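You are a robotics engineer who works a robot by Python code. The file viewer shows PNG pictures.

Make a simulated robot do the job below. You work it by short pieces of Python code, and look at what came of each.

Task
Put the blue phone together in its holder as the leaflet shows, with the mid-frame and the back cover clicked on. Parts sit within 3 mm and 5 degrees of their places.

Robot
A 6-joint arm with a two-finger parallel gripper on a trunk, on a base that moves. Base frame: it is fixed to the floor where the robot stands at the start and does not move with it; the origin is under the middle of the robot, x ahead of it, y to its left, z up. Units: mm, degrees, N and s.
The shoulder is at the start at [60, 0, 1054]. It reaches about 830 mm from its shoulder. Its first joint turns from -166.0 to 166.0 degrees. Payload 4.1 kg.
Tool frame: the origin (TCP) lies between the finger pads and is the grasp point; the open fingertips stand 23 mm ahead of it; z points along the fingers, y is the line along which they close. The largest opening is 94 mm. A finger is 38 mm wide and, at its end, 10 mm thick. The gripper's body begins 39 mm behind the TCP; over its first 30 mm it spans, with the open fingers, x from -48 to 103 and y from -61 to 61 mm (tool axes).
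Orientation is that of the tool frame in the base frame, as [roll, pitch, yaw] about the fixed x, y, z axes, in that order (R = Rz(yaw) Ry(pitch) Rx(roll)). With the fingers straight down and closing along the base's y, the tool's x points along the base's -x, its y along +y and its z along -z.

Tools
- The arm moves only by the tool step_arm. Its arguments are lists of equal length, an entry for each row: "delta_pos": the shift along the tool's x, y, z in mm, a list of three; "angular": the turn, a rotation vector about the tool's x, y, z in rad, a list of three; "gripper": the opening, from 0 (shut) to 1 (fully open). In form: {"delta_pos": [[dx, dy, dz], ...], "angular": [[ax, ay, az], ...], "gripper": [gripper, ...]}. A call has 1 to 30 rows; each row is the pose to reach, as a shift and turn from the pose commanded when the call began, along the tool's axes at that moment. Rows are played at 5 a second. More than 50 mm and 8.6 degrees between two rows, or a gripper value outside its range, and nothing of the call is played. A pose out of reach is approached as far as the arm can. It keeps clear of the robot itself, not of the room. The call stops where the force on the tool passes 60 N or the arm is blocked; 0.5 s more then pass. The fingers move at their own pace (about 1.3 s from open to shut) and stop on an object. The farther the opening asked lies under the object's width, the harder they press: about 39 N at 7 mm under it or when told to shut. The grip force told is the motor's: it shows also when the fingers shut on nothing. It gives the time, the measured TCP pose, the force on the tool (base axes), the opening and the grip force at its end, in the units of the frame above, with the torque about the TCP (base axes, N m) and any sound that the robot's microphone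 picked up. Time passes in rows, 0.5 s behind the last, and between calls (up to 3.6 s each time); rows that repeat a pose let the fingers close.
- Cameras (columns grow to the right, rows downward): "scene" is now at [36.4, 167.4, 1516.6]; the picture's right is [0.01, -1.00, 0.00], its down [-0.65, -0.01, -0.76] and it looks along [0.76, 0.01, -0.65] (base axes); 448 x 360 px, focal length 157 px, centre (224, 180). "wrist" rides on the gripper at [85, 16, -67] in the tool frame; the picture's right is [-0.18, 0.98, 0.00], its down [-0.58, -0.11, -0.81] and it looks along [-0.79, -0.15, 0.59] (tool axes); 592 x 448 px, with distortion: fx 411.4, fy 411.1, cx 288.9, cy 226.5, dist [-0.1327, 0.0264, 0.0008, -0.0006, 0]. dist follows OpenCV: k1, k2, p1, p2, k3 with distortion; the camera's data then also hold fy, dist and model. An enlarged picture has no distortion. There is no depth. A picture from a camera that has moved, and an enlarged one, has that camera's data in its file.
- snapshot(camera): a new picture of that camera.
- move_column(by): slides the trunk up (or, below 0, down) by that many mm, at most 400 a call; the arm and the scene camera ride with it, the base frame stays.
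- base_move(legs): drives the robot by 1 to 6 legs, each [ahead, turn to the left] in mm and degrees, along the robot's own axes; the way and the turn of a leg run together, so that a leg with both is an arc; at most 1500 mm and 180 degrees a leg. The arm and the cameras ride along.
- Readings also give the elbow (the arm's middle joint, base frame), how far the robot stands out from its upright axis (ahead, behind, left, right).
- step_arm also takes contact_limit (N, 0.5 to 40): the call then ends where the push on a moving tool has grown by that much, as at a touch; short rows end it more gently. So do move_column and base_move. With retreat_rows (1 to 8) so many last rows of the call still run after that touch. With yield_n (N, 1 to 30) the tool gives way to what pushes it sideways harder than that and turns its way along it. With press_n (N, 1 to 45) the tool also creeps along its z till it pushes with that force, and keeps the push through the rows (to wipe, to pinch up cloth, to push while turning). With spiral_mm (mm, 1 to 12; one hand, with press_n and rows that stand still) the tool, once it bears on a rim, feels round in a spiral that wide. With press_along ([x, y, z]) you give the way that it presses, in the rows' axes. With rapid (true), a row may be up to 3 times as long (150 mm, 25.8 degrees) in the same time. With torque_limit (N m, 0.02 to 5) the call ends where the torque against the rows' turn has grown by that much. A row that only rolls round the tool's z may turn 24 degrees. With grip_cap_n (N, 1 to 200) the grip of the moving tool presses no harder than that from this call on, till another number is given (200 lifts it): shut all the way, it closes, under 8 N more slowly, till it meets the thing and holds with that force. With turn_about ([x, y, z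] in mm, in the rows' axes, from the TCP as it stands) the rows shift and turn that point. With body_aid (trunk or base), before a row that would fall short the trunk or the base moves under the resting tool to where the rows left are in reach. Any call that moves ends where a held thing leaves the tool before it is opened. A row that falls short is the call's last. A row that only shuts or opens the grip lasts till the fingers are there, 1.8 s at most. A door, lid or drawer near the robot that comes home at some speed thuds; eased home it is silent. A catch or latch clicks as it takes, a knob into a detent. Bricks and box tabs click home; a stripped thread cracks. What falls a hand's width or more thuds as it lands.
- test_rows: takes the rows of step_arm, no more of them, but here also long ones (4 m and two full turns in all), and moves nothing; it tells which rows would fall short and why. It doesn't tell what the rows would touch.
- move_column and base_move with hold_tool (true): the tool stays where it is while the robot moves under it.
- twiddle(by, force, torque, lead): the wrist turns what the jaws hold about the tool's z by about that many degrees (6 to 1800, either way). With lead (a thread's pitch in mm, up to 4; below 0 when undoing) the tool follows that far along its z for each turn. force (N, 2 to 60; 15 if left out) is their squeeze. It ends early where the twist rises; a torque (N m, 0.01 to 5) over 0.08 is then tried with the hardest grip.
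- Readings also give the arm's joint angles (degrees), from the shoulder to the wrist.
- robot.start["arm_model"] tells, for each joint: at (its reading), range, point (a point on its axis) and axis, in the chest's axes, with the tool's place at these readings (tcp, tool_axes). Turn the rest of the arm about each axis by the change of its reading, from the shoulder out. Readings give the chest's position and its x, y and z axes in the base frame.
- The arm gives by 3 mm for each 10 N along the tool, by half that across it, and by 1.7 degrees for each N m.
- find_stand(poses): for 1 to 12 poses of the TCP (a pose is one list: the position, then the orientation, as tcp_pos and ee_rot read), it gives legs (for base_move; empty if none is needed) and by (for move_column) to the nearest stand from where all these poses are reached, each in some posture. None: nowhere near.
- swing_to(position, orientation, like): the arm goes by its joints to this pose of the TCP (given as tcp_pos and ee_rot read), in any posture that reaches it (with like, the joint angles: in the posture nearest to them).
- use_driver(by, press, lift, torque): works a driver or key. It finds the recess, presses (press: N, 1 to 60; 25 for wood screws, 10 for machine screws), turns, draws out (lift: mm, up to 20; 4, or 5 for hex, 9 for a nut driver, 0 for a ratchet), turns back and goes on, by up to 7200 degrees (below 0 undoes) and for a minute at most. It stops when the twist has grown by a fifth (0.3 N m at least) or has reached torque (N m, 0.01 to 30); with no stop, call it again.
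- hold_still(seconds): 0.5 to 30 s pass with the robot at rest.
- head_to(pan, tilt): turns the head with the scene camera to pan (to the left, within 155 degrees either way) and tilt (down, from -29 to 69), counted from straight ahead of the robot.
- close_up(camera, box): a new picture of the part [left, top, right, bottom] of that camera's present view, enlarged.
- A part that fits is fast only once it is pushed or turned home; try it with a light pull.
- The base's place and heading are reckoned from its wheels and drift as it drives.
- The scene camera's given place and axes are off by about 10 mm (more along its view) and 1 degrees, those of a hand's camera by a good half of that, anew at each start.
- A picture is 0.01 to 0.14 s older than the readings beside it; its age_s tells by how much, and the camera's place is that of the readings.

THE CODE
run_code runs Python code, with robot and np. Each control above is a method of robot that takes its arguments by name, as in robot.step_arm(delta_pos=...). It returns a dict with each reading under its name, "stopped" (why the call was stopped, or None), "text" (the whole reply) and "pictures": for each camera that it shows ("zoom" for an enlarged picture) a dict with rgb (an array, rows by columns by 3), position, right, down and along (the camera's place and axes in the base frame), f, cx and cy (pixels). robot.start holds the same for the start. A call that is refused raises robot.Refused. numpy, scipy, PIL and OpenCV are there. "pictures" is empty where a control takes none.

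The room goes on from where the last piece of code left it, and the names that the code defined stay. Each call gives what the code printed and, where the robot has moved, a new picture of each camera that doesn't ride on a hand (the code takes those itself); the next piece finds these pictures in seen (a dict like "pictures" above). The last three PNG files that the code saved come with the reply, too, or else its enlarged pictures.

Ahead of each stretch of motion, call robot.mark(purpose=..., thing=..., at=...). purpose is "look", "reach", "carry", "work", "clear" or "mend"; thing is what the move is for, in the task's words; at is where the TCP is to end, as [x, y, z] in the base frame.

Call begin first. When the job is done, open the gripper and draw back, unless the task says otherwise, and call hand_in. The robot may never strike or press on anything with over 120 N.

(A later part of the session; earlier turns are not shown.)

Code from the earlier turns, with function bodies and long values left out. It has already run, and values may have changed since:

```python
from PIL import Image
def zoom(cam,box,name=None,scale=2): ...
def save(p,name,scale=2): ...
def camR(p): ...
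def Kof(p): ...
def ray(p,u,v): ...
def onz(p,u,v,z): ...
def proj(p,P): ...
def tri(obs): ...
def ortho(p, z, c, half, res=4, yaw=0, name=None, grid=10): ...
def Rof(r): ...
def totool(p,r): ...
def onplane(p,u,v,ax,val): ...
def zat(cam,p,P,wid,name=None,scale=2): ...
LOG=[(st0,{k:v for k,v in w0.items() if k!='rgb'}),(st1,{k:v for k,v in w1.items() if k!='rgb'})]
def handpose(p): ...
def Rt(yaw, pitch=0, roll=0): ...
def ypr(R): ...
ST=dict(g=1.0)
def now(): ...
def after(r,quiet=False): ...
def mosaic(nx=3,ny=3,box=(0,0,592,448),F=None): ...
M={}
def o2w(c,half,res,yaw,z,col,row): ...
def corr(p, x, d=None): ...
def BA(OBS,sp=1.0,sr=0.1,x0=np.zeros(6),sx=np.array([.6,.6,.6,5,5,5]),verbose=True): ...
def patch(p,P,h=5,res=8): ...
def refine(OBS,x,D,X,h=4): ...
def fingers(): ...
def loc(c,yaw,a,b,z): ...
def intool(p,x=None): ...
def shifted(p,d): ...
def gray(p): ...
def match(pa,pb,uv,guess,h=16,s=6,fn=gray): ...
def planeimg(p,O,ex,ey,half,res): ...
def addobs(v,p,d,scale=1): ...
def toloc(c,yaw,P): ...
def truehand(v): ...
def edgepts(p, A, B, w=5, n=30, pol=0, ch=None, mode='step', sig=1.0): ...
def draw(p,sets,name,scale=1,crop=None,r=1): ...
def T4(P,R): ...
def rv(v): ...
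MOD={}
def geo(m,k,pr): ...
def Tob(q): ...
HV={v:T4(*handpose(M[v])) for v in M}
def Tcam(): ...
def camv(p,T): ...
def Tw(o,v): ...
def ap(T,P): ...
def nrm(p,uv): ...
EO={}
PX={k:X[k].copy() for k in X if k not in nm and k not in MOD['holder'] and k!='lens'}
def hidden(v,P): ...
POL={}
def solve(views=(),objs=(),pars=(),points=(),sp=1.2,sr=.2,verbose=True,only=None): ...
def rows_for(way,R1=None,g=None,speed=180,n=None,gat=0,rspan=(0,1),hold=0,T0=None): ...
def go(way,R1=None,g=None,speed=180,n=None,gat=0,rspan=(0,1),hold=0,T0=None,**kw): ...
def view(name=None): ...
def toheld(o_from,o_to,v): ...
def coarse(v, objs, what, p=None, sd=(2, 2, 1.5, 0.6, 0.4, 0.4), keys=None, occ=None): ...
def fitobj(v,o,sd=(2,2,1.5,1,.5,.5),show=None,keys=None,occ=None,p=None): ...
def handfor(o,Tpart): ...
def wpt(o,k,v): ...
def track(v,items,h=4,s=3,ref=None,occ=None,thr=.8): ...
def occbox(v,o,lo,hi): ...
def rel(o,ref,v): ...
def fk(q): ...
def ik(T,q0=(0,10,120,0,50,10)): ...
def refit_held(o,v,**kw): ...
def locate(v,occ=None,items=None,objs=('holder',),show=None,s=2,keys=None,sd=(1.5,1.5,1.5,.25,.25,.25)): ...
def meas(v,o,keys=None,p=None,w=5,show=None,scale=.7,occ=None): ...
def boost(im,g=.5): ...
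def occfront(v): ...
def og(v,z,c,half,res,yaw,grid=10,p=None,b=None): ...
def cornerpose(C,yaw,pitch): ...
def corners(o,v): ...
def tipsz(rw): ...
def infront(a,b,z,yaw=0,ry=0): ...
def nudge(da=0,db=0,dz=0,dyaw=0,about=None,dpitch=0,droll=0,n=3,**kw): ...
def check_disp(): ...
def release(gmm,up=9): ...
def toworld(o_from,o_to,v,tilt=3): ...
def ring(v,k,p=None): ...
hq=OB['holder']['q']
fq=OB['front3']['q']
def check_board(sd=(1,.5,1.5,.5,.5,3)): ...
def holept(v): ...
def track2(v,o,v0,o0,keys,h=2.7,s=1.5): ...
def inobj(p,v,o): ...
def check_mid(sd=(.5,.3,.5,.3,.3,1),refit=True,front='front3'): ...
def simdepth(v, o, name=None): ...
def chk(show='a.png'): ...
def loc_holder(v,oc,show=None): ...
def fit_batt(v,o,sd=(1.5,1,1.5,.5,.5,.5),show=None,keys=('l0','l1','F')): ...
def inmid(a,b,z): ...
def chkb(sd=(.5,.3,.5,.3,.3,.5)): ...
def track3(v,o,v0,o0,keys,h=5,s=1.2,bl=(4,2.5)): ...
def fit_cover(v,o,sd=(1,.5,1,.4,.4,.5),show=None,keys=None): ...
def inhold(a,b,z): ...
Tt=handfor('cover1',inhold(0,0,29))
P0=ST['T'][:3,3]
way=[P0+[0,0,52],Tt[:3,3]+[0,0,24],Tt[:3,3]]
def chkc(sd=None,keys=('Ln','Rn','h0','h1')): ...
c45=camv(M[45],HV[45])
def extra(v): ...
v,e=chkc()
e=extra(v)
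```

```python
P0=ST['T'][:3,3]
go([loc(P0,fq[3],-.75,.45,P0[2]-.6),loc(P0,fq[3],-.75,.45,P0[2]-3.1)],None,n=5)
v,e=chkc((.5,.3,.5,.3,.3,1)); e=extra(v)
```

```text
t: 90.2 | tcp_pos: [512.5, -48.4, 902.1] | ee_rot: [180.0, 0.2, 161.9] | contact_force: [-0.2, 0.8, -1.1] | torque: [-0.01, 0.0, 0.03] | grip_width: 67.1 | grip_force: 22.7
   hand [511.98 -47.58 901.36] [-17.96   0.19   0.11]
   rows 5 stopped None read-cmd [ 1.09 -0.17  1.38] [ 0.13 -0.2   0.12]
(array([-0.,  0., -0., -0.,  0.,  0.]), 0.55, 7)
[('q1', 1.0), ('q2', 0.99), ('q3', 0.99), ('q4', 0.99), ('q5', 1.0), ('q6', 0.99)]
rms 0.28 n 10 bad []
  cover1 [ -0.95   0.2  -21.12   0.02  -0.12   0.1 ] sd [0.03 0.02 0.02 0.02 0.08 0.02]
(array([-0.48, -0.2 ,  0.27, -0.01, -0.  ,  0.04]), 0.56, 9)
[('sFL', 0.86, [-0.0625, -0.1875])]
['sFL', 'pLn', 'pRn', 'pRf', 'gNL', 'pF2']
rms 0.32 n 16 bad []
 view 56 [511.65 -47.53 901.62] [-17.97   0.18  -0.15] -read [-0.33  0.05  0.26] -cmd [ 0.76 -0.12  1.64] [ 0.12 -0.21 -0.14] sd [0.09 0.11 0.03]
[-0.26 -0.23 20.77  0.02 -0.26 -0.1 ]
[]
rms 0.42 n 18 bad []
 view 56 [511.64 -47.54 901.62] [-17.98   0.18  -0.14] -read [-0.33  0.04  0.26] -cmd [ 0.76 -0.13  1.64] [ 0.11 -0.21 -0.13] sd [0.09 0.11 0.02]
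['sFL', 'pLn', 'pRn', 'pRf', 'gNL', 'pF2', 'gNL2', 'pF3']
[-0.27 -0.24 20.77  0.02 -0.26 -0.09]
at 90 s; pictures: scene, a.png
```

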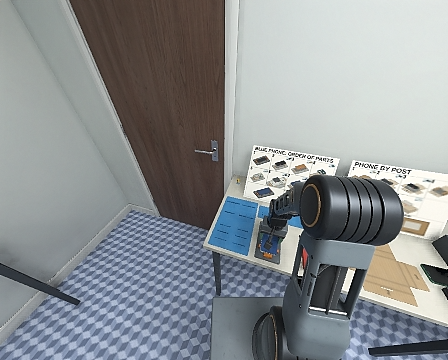

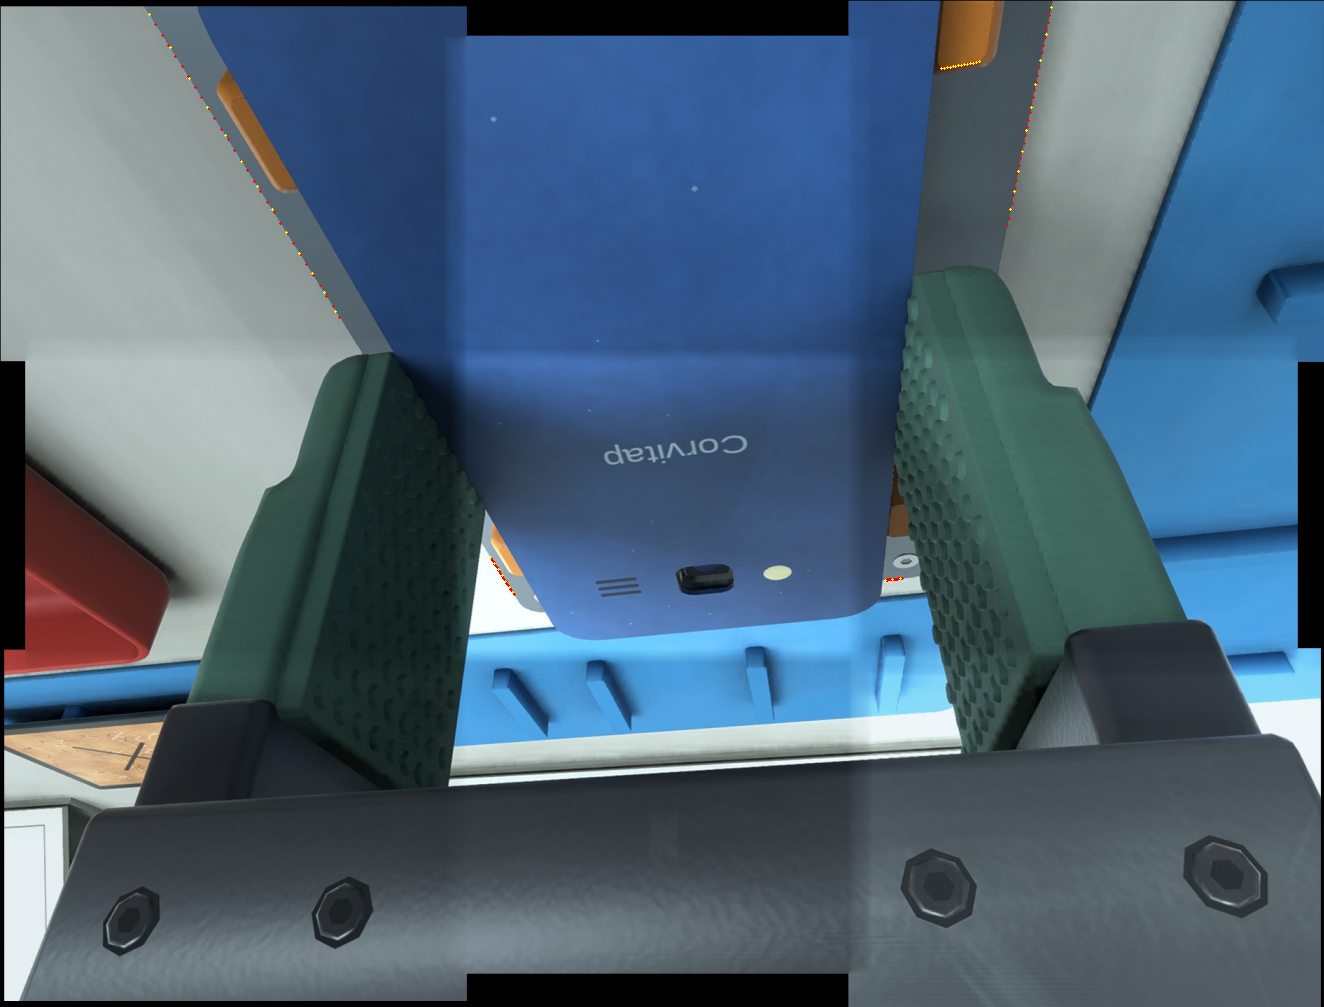

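```python
import inspect
robot.mark(purpose='work',thing='back cover',at=[511.8,-47.4,899.3])
r=nudge(0.1,0.1,-7.5,n=6,hold=2)
print(r['text'])
v,e=chkc((.5,.3,.5,.3,.3,1)); e=extra(v)
```

```text
t: 91.9 | tcp_pos: [512.6, -47.2, 900.5] | ee_rot: [180.0, 0.2, 161.9] | contact_force: [-1.9, -0.5, 17.1] | mean force: [-1.43, 0.76, 17.12] | torque: [0.03, 0.11, 0.01] | grip_width: 67.1 | grip_force: 22.5 | heard: snap
   hand [512.31 -46.92 898.42] [-18.03   0.25   0.18]
   rows 8 stopped None read-cmd [1.27 0.43 5.94] [ 0.06 -0.15  0.18]
t: 91.9
tcp_pos: [512.6, -47.2, 900.5]
ee_rot: [180.0, 0.2, 161.9]
contact_force: [-1.9, -0.5, 17.1]
mean force: [-1.43, 0.76, 17.12]
torque: [0.03, 0.11, 0.01]
grip_width: 67.1
grip_force: 22.5
joint angles: [8.0, 17.4, 0.0, 130.1, 0.0, 32.3, 10.0]
elbow: [303.6, -17.4, 1341.0]
joints allow a turn about the tool's z of: [160.0, -180.0]
trunk travel left (down, up): [-484.0, 106.0]
robot x, y, heading: [115.5, 0.9, 0.1]
stands out: [446.0, 255.0, 277.0, 268.0]
chest position: [114.8, 1.1, 1053.3]
chest axes: [[1.0, -0.0016, 0.0009], [0.0016, 1.0, -0.0002], [-0.0009, 0.0002, 1.0]]
head pan, tilt: [0.6, 40.2]
heard: snap
(array([ 0.04,  0.02,  0.31, -0.  , -0.01,  0.14]), 0.53, 7)
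[('q1', 0.98), ('q2', 0.99), ('q3', 0.99), ('q4', 0.98), ('q5', 1.0), ('q6', 0.99)]
rms 1.91 n 10 bad [(57, 'cover1', 'h0', [-0.1, 8.4])]
  cover1 [ -1.     0.19 -20.68   0.02   0.05   0.17] sd [0.03 0.02 0.02 0.02 0.08 0.02]
(array([-0.43, -0.6 ,  0.67, -0.04, -0.05,  0.11]), 0.56, 14)
[('sFL', 0.87, [0.0, -0.25])]
['sFL', 'pLn', 'pRn', 'pRf', 'gFL', 'gFR', 'gNL', 'gNR', 'pF2', 'gF']
rms 1.9 n 20 bad [(57, 'cover1', 'h0', [-0.1, 8.4]), (57, 'holder', 'gNR', [-5.2, -2.8])]
 view 57 [511.86 -47.5  899.09] [-18.08   0.16   0.08] -read [-0.45 -0.58  0.68] -cmd [ 0.82 -0.16  6.62] [ 0.01 -0.23  0.09] sd [0.04 0.04 0.02]
[-0.14 -0.05 18.69 -0.08  0.14  0.  ]
[]
rms 1.89 n 22 bad [(57, 'cover1', 'h0', [-0.1, 8.4]), (57, 'holder', 'gNR', [-5.8, -3.4])]
 view 57 [511.88 -47.5  899.09] [-18.09   0.14   0.07] -read [-0.43 -0.58  0.67] -cmd [ 0.84 -0.16  6.61] [ 0.   -0.25  0.08] sd [0.04 0.04 0.02]
['sFL', 'pLn', 'pRn', 'pRf', 'gFL', 'gFR', 'gNL', 'gNR', 'pF2', 'gF', 'gNL2', 'pF3']
[-0.12 -0.05 18.68 -0.09  0.13  0.02]
at 92 s; pictures: scene, a.png
```

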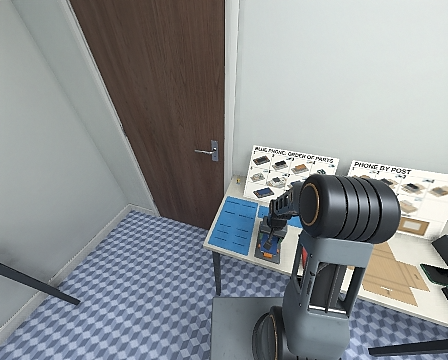

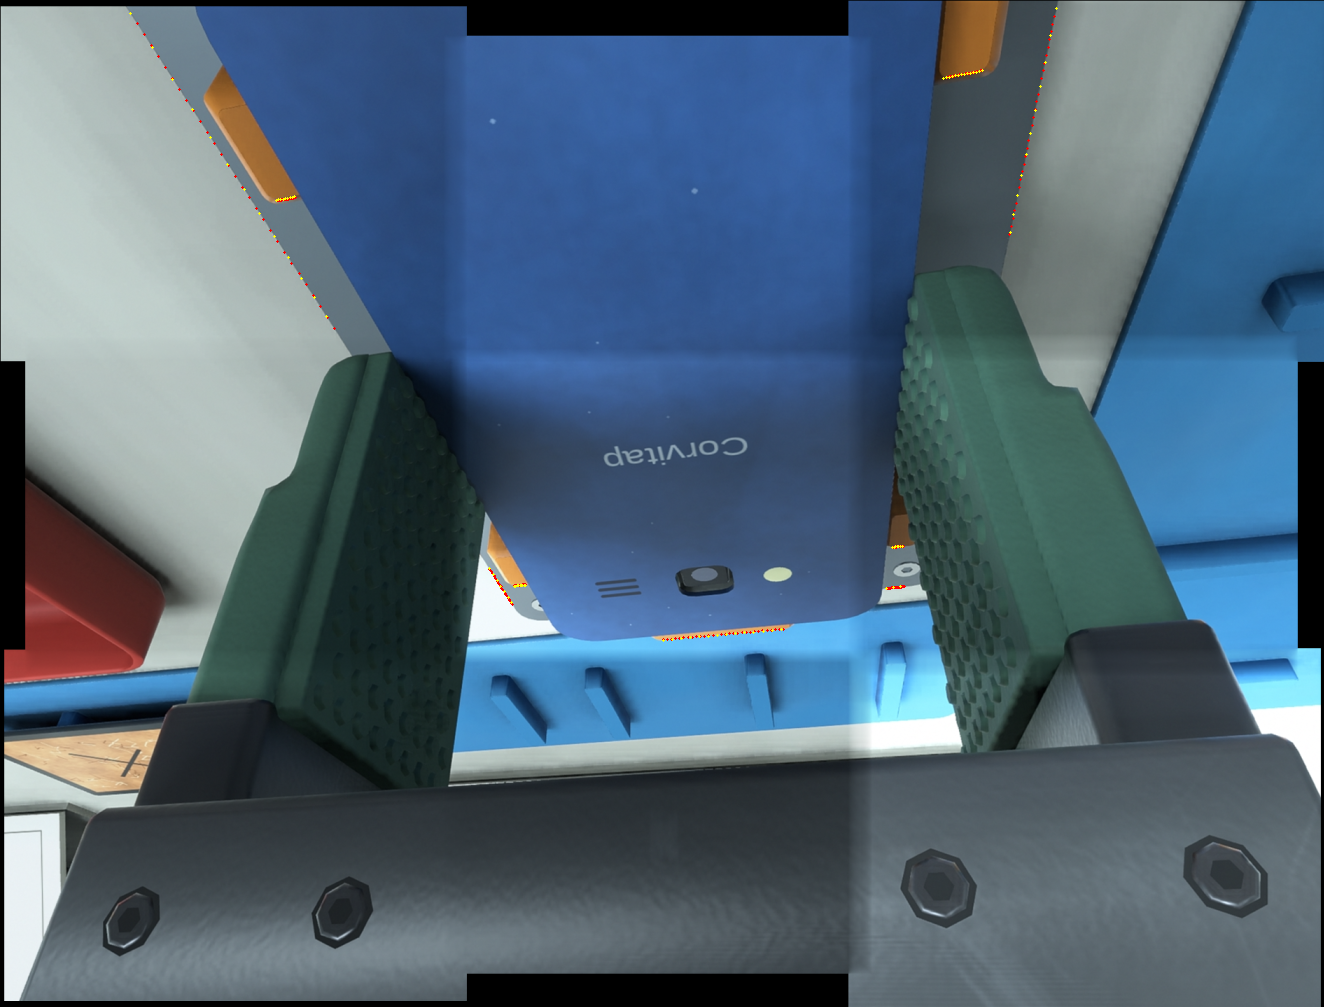

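```python
robot.mark(purpose='work',thing='back cover',at=[511.9,-47.5,899.3])
r=nudge(0,0,6.7,n=4,hold=3)
print(r.get('heard'))
```

```text
t: 93.4 | tcp_pos: [513.4, -48.0, 900.4] | ee_rot: [179.9, 0.1, 161.9] | contact_force: [1.0, 2.9, -0.5] | mean force: [0.85, 2.8, -1.25] | torque: [0.06, -0.05, -0.05] | grip_width: 67.1 | grip_force: 21.6
   hand [512.3  -47.78 899.67] [-18.06   0.15   0.21]
   rows 7 stopped None read-cmd [ 1.28 -0.46  0.49] [ 0.03 -0.24  0.22]
None
at 93 s; pictures: scene
```

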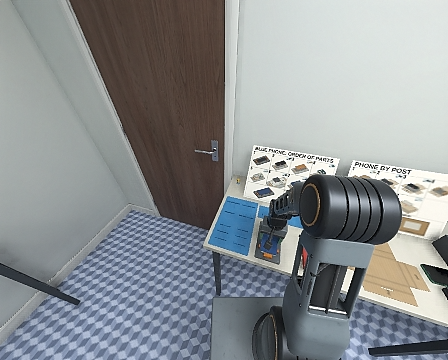

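```python
r=nudge(0,0,0.7,n=1,hold=3)
print(r.get('heard'))
v,e=chkc((.5,.3,.5,.3,.3,1),keys=('Ln','Rn','h1')); e=extra(v)
```

```text
t: 94.3 | tcp_pos: [513.4, -48.0, 900.4] | ee_rot: [179.9, 0.1, 161.9] | contact_force: [0.1, 2.5, -1.9] | mean force: [0.35, 3.08, -1.28] | torque: [0.05, -0.01, -0.01] | grip_width: 67.1 | grip_force: 22.9
   hand [512.3  -47.78 899.67] [-18.06   0.15   0.21]
   rows 4 stopped None read-cmd [ 1.28 -0.46 -0.21] [ 0.03 -0.24  0.22]
None
(array([-0.15,  0.01, -0.63,  0.01,  0.02, -0.03]), 0.55, 6)
[('q1', 0.99), ('q2', 0.99), ('q3', 0.98), ('q4', 0.99), ('q5', 1.0), ('q6', 0.99)]
rms 0.28 n 9 bad []
  cover1 [ -1.14   0.21 -21.37   0.02  -0.03   0.12] sd [0.03 0.02 0.02 0.02 0.08 0.02]
(array([-0.35,  0.16,  0.2 , -0.01,  0.01,  0.06]), 0.56, 14)
[('sFL', 0.87, [0.0, -0.25])]
['sFL', 'pLn', 'pRn', 'pRf', 'gFR', 'gNL', 'gNR', 'pF2', 'gF']
rms 1.42 n 18 bad [(58, 'holder', 'gNR', [-4.4, -3.2])]
 view 58 [511.97 -47.65 899.85] [-18.09   0.06   0.21] -read [-0.33  0.13  0.18] -cmd [ 0.95 -0.33 -0.03] [ 0.   -0.33  0.22] sd [0.05 0.05 0.02]
[-0.15 -0.09 18.75 -0.09  0.19  0.05]
[]
rms 1.54 n 20 bad [(58, 'holder', 'gNR', [-5.6, -4.5])]
 view 58 [512.01 -47.62 899.83] [-18.1    0.04   0.17] -read [-0.28  0.16  0.16] -cmd [ 1.   -0.3  -0.05] [-0.01 -0.35  0.18] sd [0.04 0.05 0.02]
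['sFL', 'pLn', 'pRn', 'pRf', 'gFR', 'gNL', 'gNR', 'pF2', 'gF', 'gNL2', 'pF3']
[-0.13 -0.07 18.74 -0.11  0.15  0.07]
at 94 s; pictures: scene, a.png
```

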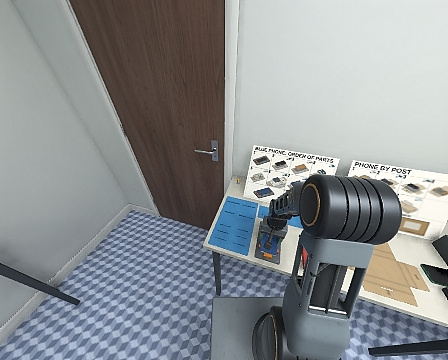

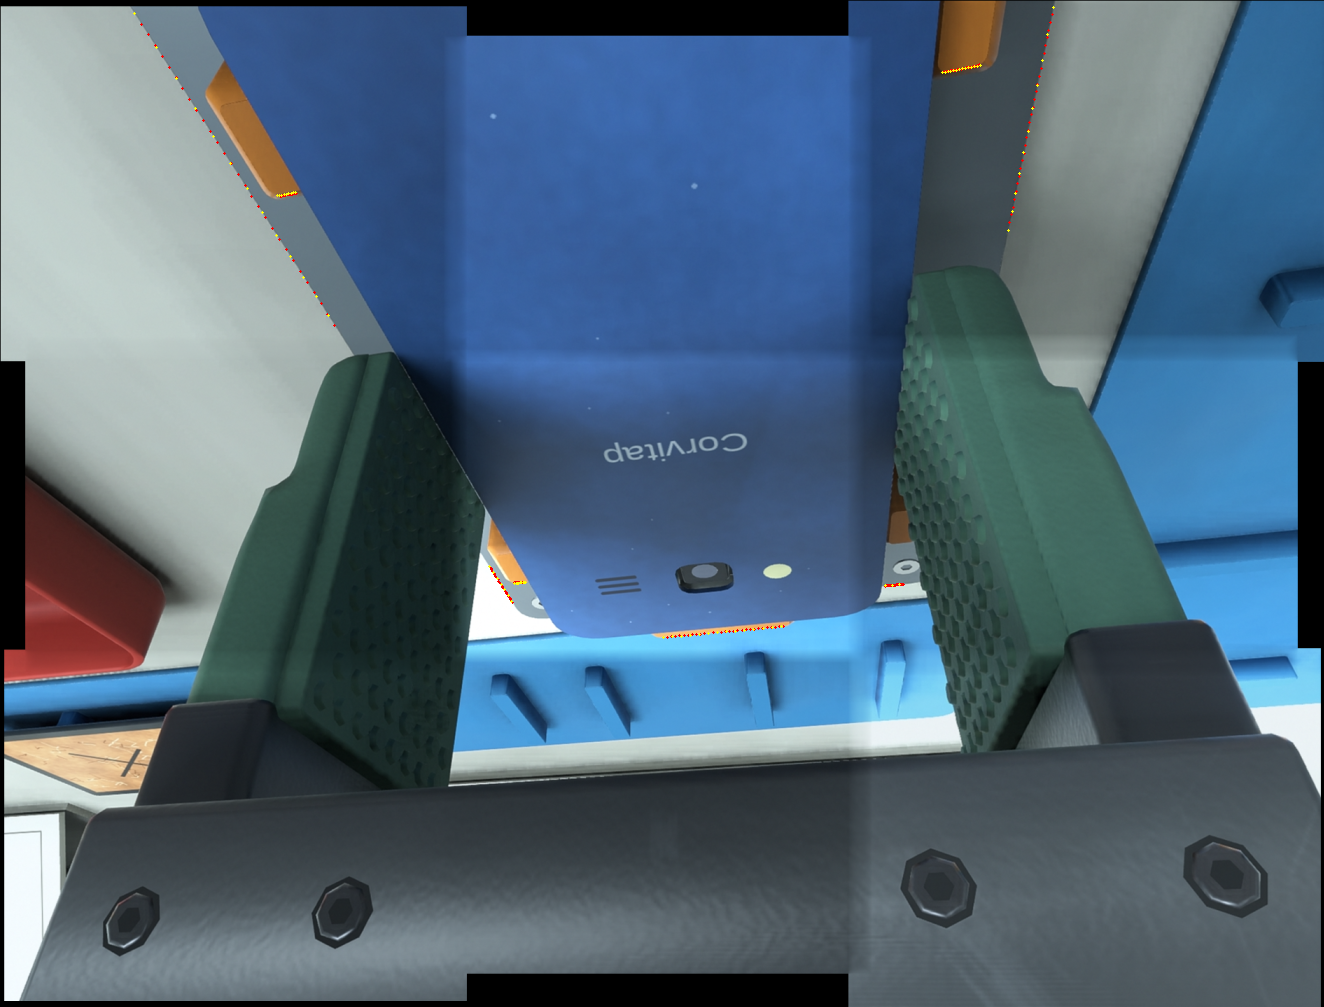

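```python
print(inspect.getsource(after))
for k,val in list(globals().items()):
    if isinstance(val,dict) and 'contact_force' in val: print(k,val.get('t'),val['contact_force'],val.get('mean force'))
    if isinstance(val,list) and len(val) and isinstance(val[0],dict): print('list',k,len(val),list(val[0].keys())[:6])
F=[]
for i in range(12):
    s=robot.snapshot(camera='wrist')
    if 'contact_force' in s: F.append(s['contact_force'])
print(s['text'][:300]); print(np.array(F))
```

```text
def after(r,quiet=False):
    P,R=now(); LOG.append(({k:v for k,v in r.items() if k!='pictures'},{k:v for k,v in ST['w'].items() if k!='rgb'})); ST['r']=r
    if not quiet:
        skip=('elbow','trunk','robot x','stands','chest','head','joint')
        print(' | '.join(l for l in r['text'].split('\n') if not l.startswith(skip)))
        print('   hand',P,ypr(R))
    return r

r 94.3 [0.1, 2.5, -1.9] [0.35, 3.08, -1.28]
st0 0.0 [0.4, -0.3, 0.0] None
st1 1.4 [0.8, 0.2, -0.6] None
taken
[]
at 94 s; pictures: none, as the robot has not moved
```

```python
for l in LOG[-26:]:
    d=l[0]; print(d.get('t'),d.get('tcp_pos'),d.get('contact_force'),d.get('mean force'),d.get('grip_width'),d.get('heard'))
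```

```text
57.8 [511.1, -47.4, 899.4] [0.2, -0.2, -0.1] None 66.8 pop
58.6 [512.4, -46.3, 905.9] [-0.4, -0.3, -0.3] None 66.8 None
59.4 [510.1, -46.9, 902.3] [-0.8, -0.9, -1.0] None 66.8 None
60.7 [512.2, -46.7, 896.8] [-0.8, 0.6, 0.2] None 66.8 None
62.0 [511.4, -47.9, 895.6] [-1.3, 1.2, 20.0] None 66.8 snap
63.5 [511.4, -47.9, 895.6] [0.0, 1.5, 2.4] [-1.3, 0.3, 2.63] 66.8 None
64.4 [511.4, -47.9, 895.6] [-1.1, 2.9, -3.0] [0.32, 3.1, -2.67] 66.8 None
65.2 [511.4, -48.2, 897.5] [-0.1, 0.2, 0.4] [0.27, 1.37, -1.34] 77.9 None
68.1 [649.3, -152.9, 893.1] [1.0, -0.8, 0.0] None 60.7 None
69.1 [646.6, -153.5, 884.9] [-0.2, -0.5, 0.5] None 60.7 None
70.8 [646.7, -154.4, 885.0] [-1.2, 0.3, 0.0] [-0.3, 0.49, 0.44] 49.4 None
74.5 [488.7, -38.2, 909.9] [-0.5, 0.4, -0.2] None 49.4 None
75.5 [491.2, -39.8, 902.2] [0.5, 0.1, 0.3] None 49.4 None
76.0 [491.1, -39.8, 902.2] [0.5, 0.8, -0.3] None 49.4 None
76.9 [491.9, -40.7, 903.8] [-0.3, 0.2, -0.9] None 49.4 None
77.9 [491.3, -40.8, 901.3] [0.4, -0.6, -0.5] None 49.4 None
78.7 [491.1, -40.7, 901.2] [0.6, -0.2, 0.1] [-0.23, -0.15, -0.44] 60.6 None
81.8 [677.4, 33.2, 893.7] [-0.8, 0.1, 0.9] None 79.5 None
82.9 [681.9, 31.3, 885.0] [0.5, -0.6, -0.1] None 79.5 None
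84.3 [682.3, 31.2, 884.8] [0.2, 0.5, -0.3] [-0.07, -0.07, -0.04] 67.1 None
87.9 [513.8, -46.6, 909.2] [-0.5, 0.2, 0.7] None 67.1 None
89.2 [513.0, -48.8, 904.5] [0.2, 0.1, 0.2] None 67.1 None
90.2 [512.5, -48.4, 902.1] [-0.2, 0.8, -1.1] None 67.1 None
91.9 [512.6, -47.2, 900.5] [-1.9, -0.5, 17.1] [-1.43, 0.76, 17.12] 67.1 snap
93.4 [513.4, -48.0, 900.4] [1.0, 2.9, -0.5] [0.85, 2.8, -1.25] 67.1 None
94.3 [513.4, -48.0, 900.4] [0.1, 2.5, -1.9] [0.35, 3.08, -1.28] 67.1 None
at 94 s; pictures: none, as the robot has not moved
```

```python
robot.mark(purpose='clear',thing='back cover',at=[500,-44,1020])
r=go([ST['T'][:3,3]],None,g=80/94.4,n=1)
print(r.get('heard'))
v,e=chkc((1,1,1,.5,.5,1),keys=('Ln','Rn','h1')); e=extra(v)
```

```text
t: 95.3 | tcp_pos: [512.4, -47.8, 901.6] | ee_rot: [179.9, 0.1, 161.9] | contact_force: [0.7, -0.1, 0.0] | mean force: [-0.21, 0.58, 0.09] | torque: [-0.02, -0.01, -0.02] | grip_width: 79.8 | grip_force: 0.1
   hand [511.48 -48.08 899.93] [-18.1    0.07   0.24]
   rows 1 stopped None read-cmd [ 0.46 -0.76  0.06] [-0.01 -0.33  0.24]
None
(array([-0.23,  0.91, -0.91, -0.09,  0.11,  0.05]), 0.55, 6)
[('q1', 0.98), ('q2', 0.99), ('q3', 0.99), ('q4', 0.99), ('q5', 1.0), ('q6', 0.99)]
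rms 0.27 n 9 bad []
  cover1 [ -1.4    1.21 -22.31   0.02  -0.05   0.12] sd [0.03 0.02 0.02 0.02 0.08 0.02]
(array([ 0.46, -0.56,  0.82,  0.04, -0.05,  0.01]), 0.56, 17)
[('sFL', 0.9, [0.0, -0.25])]
['sFL', 'pLn', 'pRn', 'pRf', 'gFL', 'gFR', 'gNL', 'gNR', 'pF2', 'gF']
rms 1.52 n 19 bad [(59, 'holder', 'gNR', [-5.9, -3.4])]
 view 59 [511.94 -48.64 900.78] [-18.1    0.05   0.17] -read [ 0.46 -0.56  0.85] -cmd [ 0.93 -1.31  0.9 ] [-0.01 -0.35  0.18] sd [0.04 0.05 0.02]
[-0.14 -0.05 18.74 -0.1   0.13  0.06]
[]
rms 1.58 n 21 bad [(59, 'holder', 'gNR', [-6.5, -4.0])]
 view 59 [511.97 -48.63 900.77] [-18.11   0.03   0.16] -read [ 0.49 -0.55  0.84] -cmd [ 0.95 -1.31  0.9 ] [-0.02 -0.36  0.16] sd [0.04 0.05 0.02]
['sFL', 'pLn', 'pRn', 'pRf', 'gFL', 'gFR', 'gNL', 'gNR', 'pF2', 'gF', 'gNL2', 'pF3']
[-0.13 -0.04 18.74 -0.11  0.12  0.07]
at 95 s; pictures: scene, a.png
```

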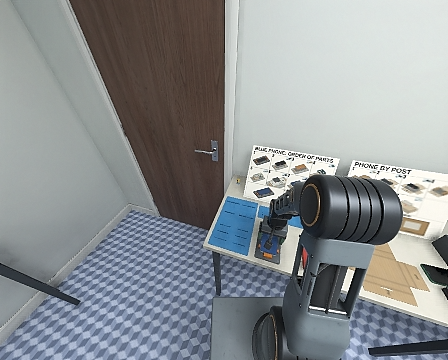

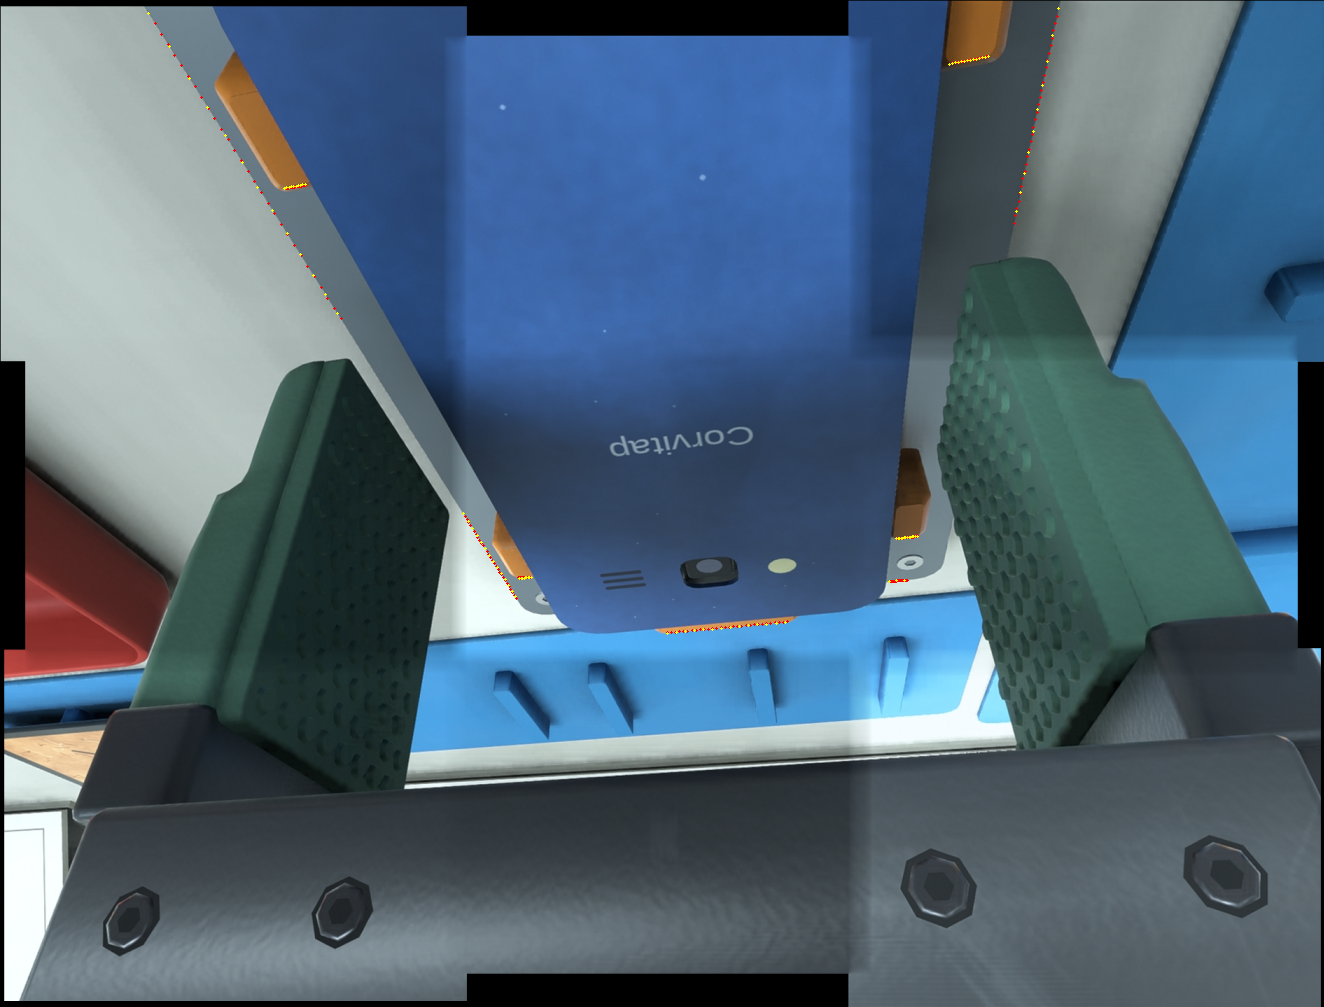

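```python
P=ST['T'][:3,3].copy(); Rz=rv([0,0,fq[3]])
way=[P+Rz@[0,0,35],P+Rz@[-30,0,75],P+Rz@[-85,0,100]]
rw=rows_for(way,None,1.0,180,None,0.3,(0,1),0,None)
t=robot.test_rows(**rw); print(t['text']); print(way[-1],np.round(rw['gripper'],2), np.round(rw['delta_pos'],1))
```

```text
every row is in reach
[ 431.11  -22.43 1000.77] [0.85 1.   1.   1.   1.   1.  ] [[  -0.     0.   -10.6]
 [   4.1    0.1  -36.5]
 [  23.4    0.1  -64.7]
 [  51.4    0.1  -84.4]
 [  75.3    0.1  -95.7]
 [  84.9    0.  -100. ]]
at 95 s; pictures: scene
```

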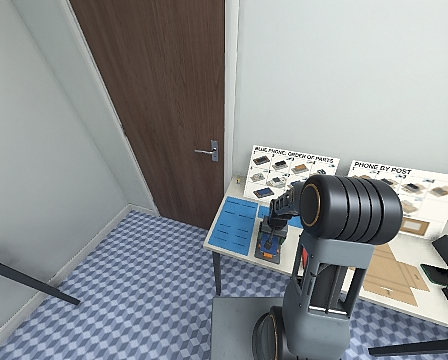

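```python
robot.mark(purpose='clear',thing='back cover',at=[float(x) for x in np.round(way[-1],1)])
r=go(way,None,1.0,gat=0.3)
print(r.get('heard'))
v=view(); save(M[v],'a.png',1)
zoom('scene',[225,190,325,270],'b.png')
zoom('scene',[190,130,448,337],'c.png')
```

```text
t: 97.0 | tcp_pos: [431.4, -19.5, 998.4] | ee_rot: [179.9, 0.1, 161.9] | contact_force: [0.1, 0.3, 0.2] | torque: [0.01, 0.02, -0.02] | grip_width: 94.0 | grip_force: 0.1
   hand [429.84 -20.74 997.39] [-18.03   0.17   0.22]
   rows 6 stopped None read-cmd [ 0.2  -0.06 -1.95] [ 0.06 -0.23  0.22]
None
at 97 s; pictures: scene, a.png, b.png, c.png
```

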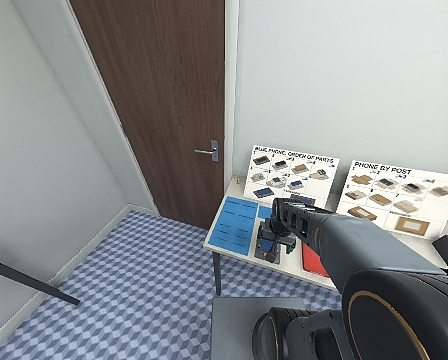

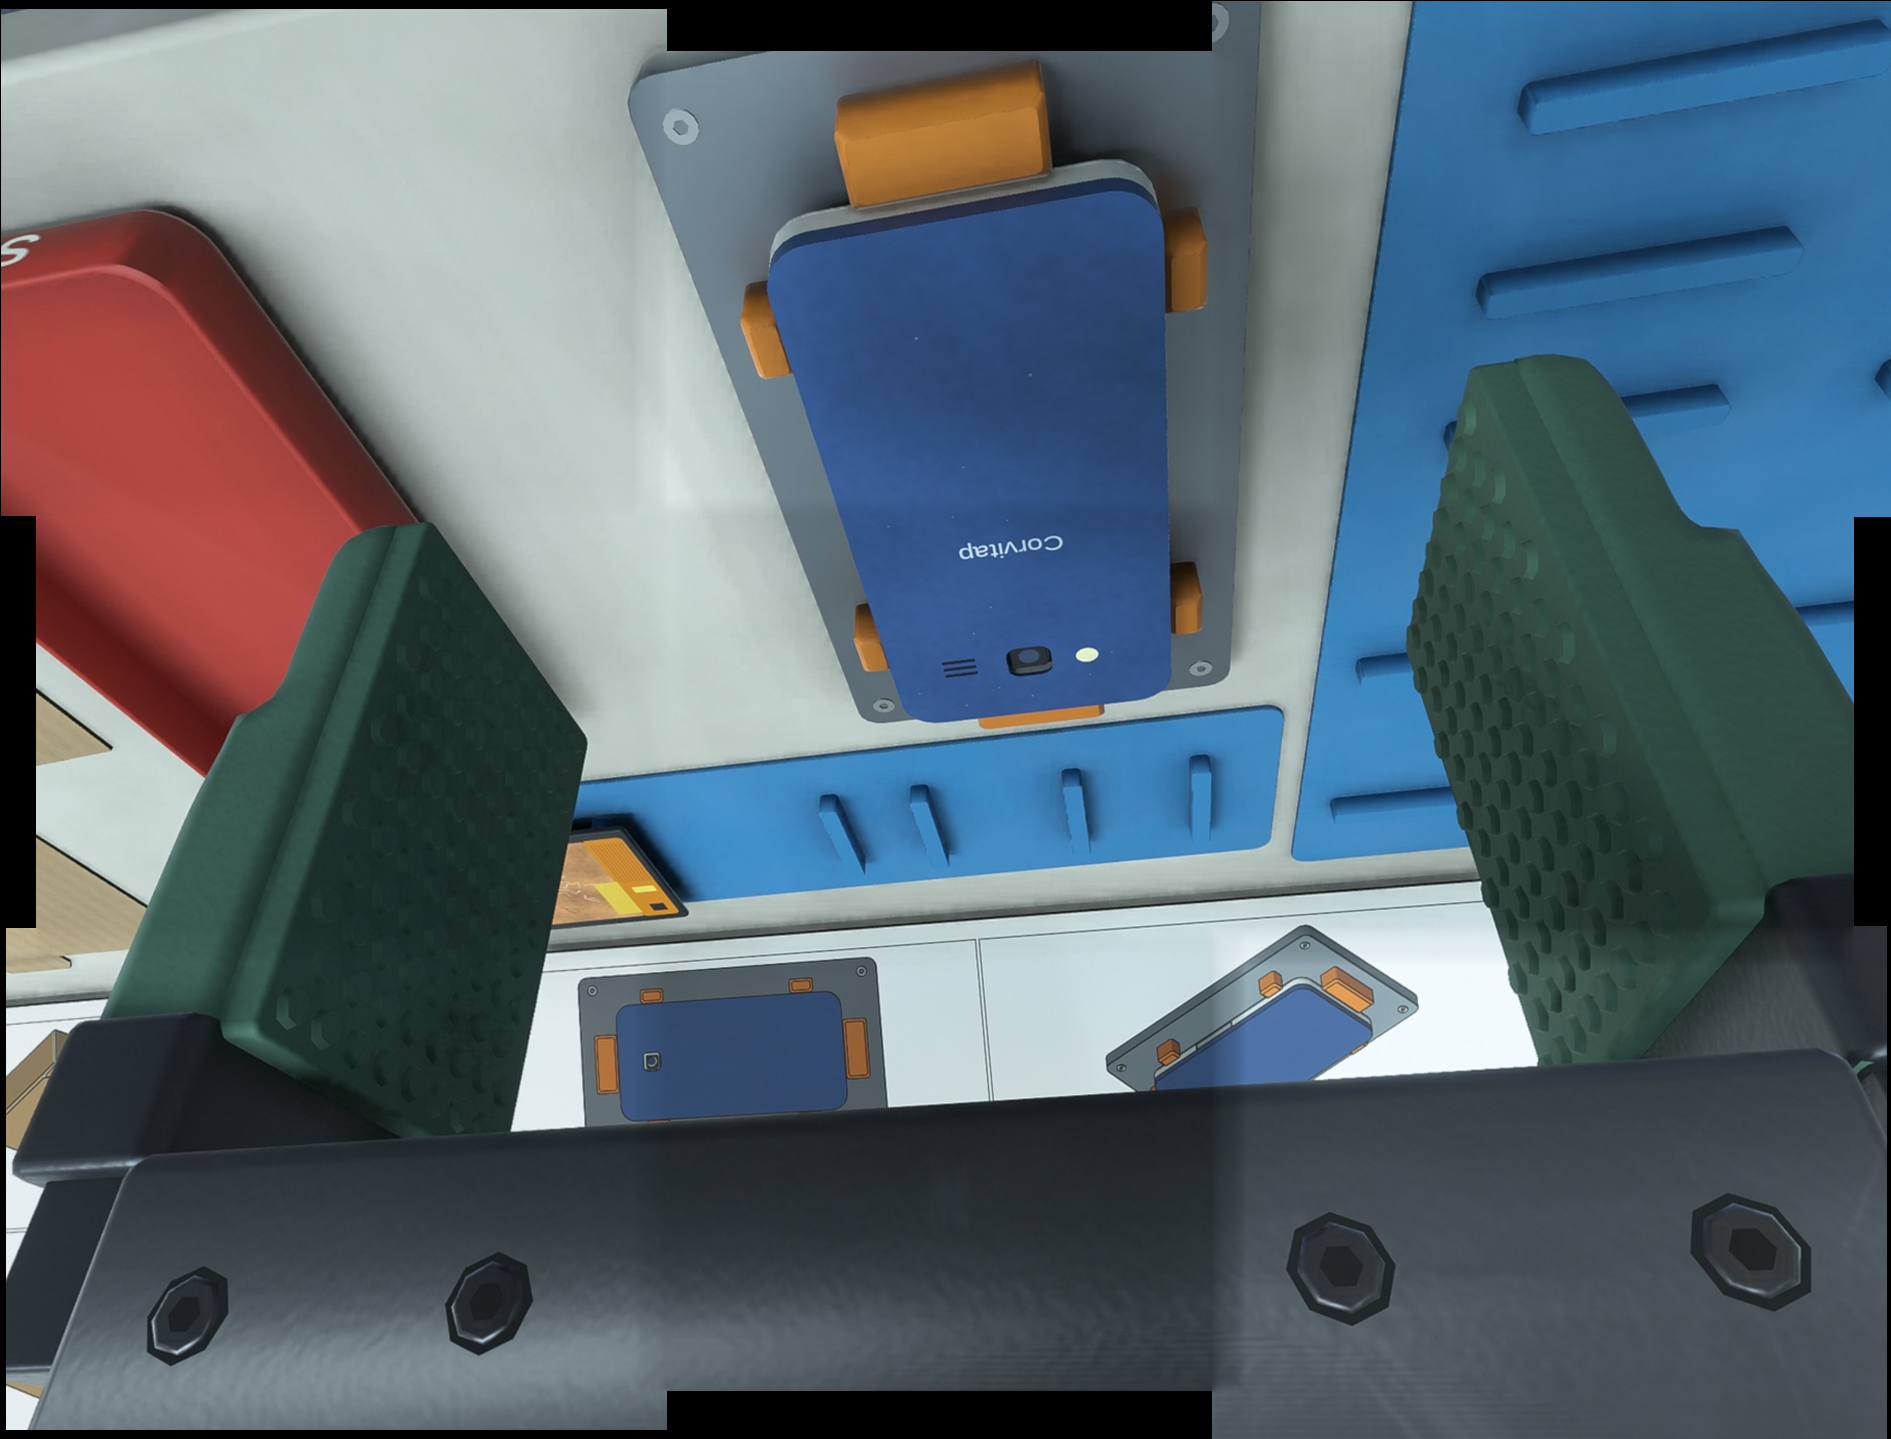

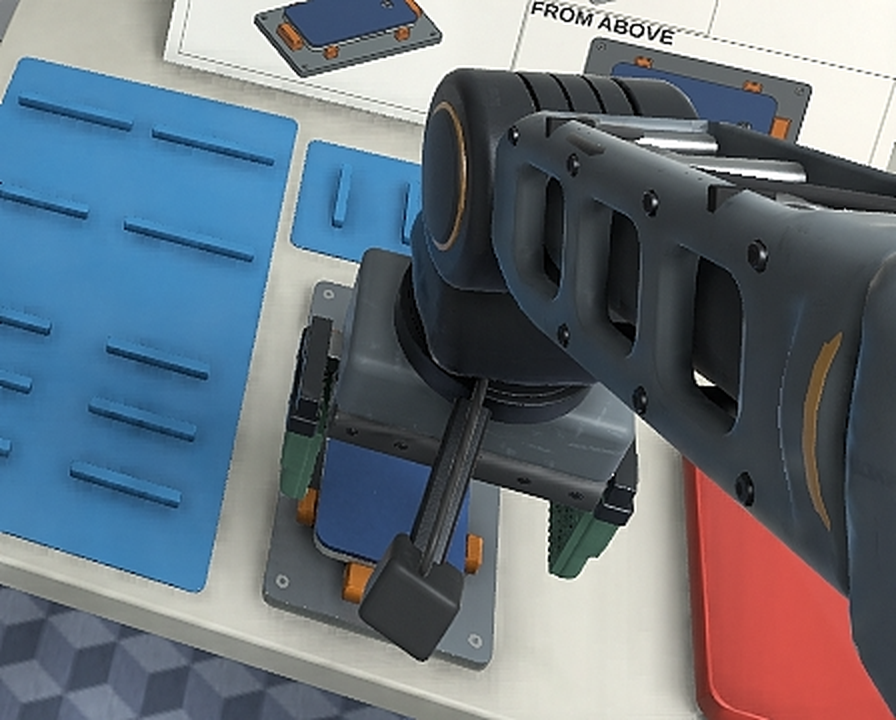

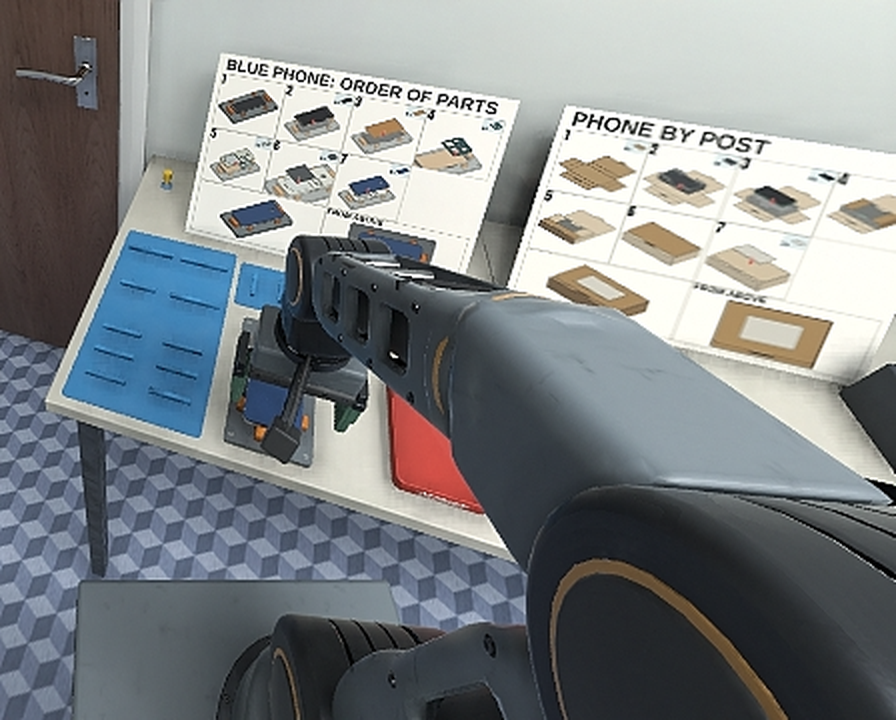

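```python
z=zoom('wrist',[230,15,380,128])
Image.fromarray(z['rgb'][::-1,::-1]).resize((1184,896),Image.LANCZOS).save('a.png')
```

```text
at 97 s; pictures: a.png
```

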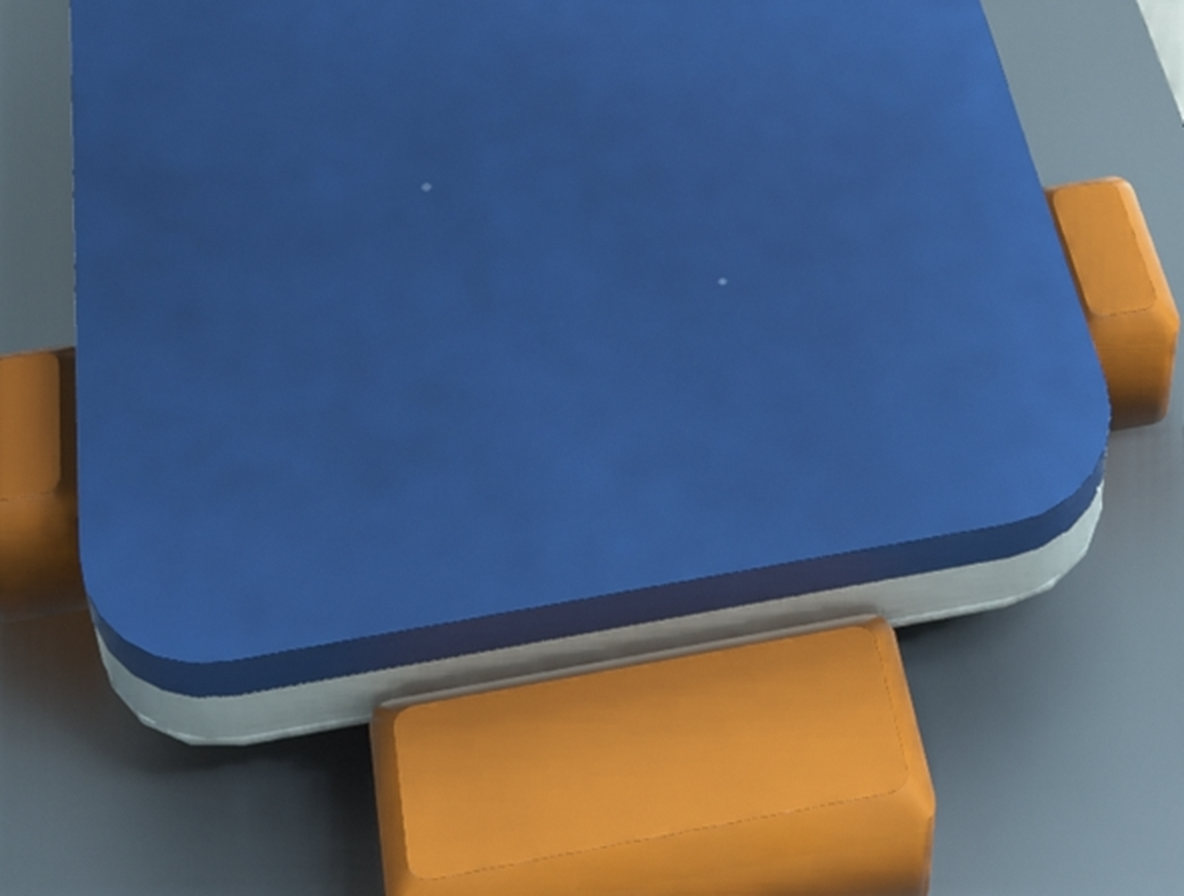

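Request:
hand_in()

```text
Handed in.
```

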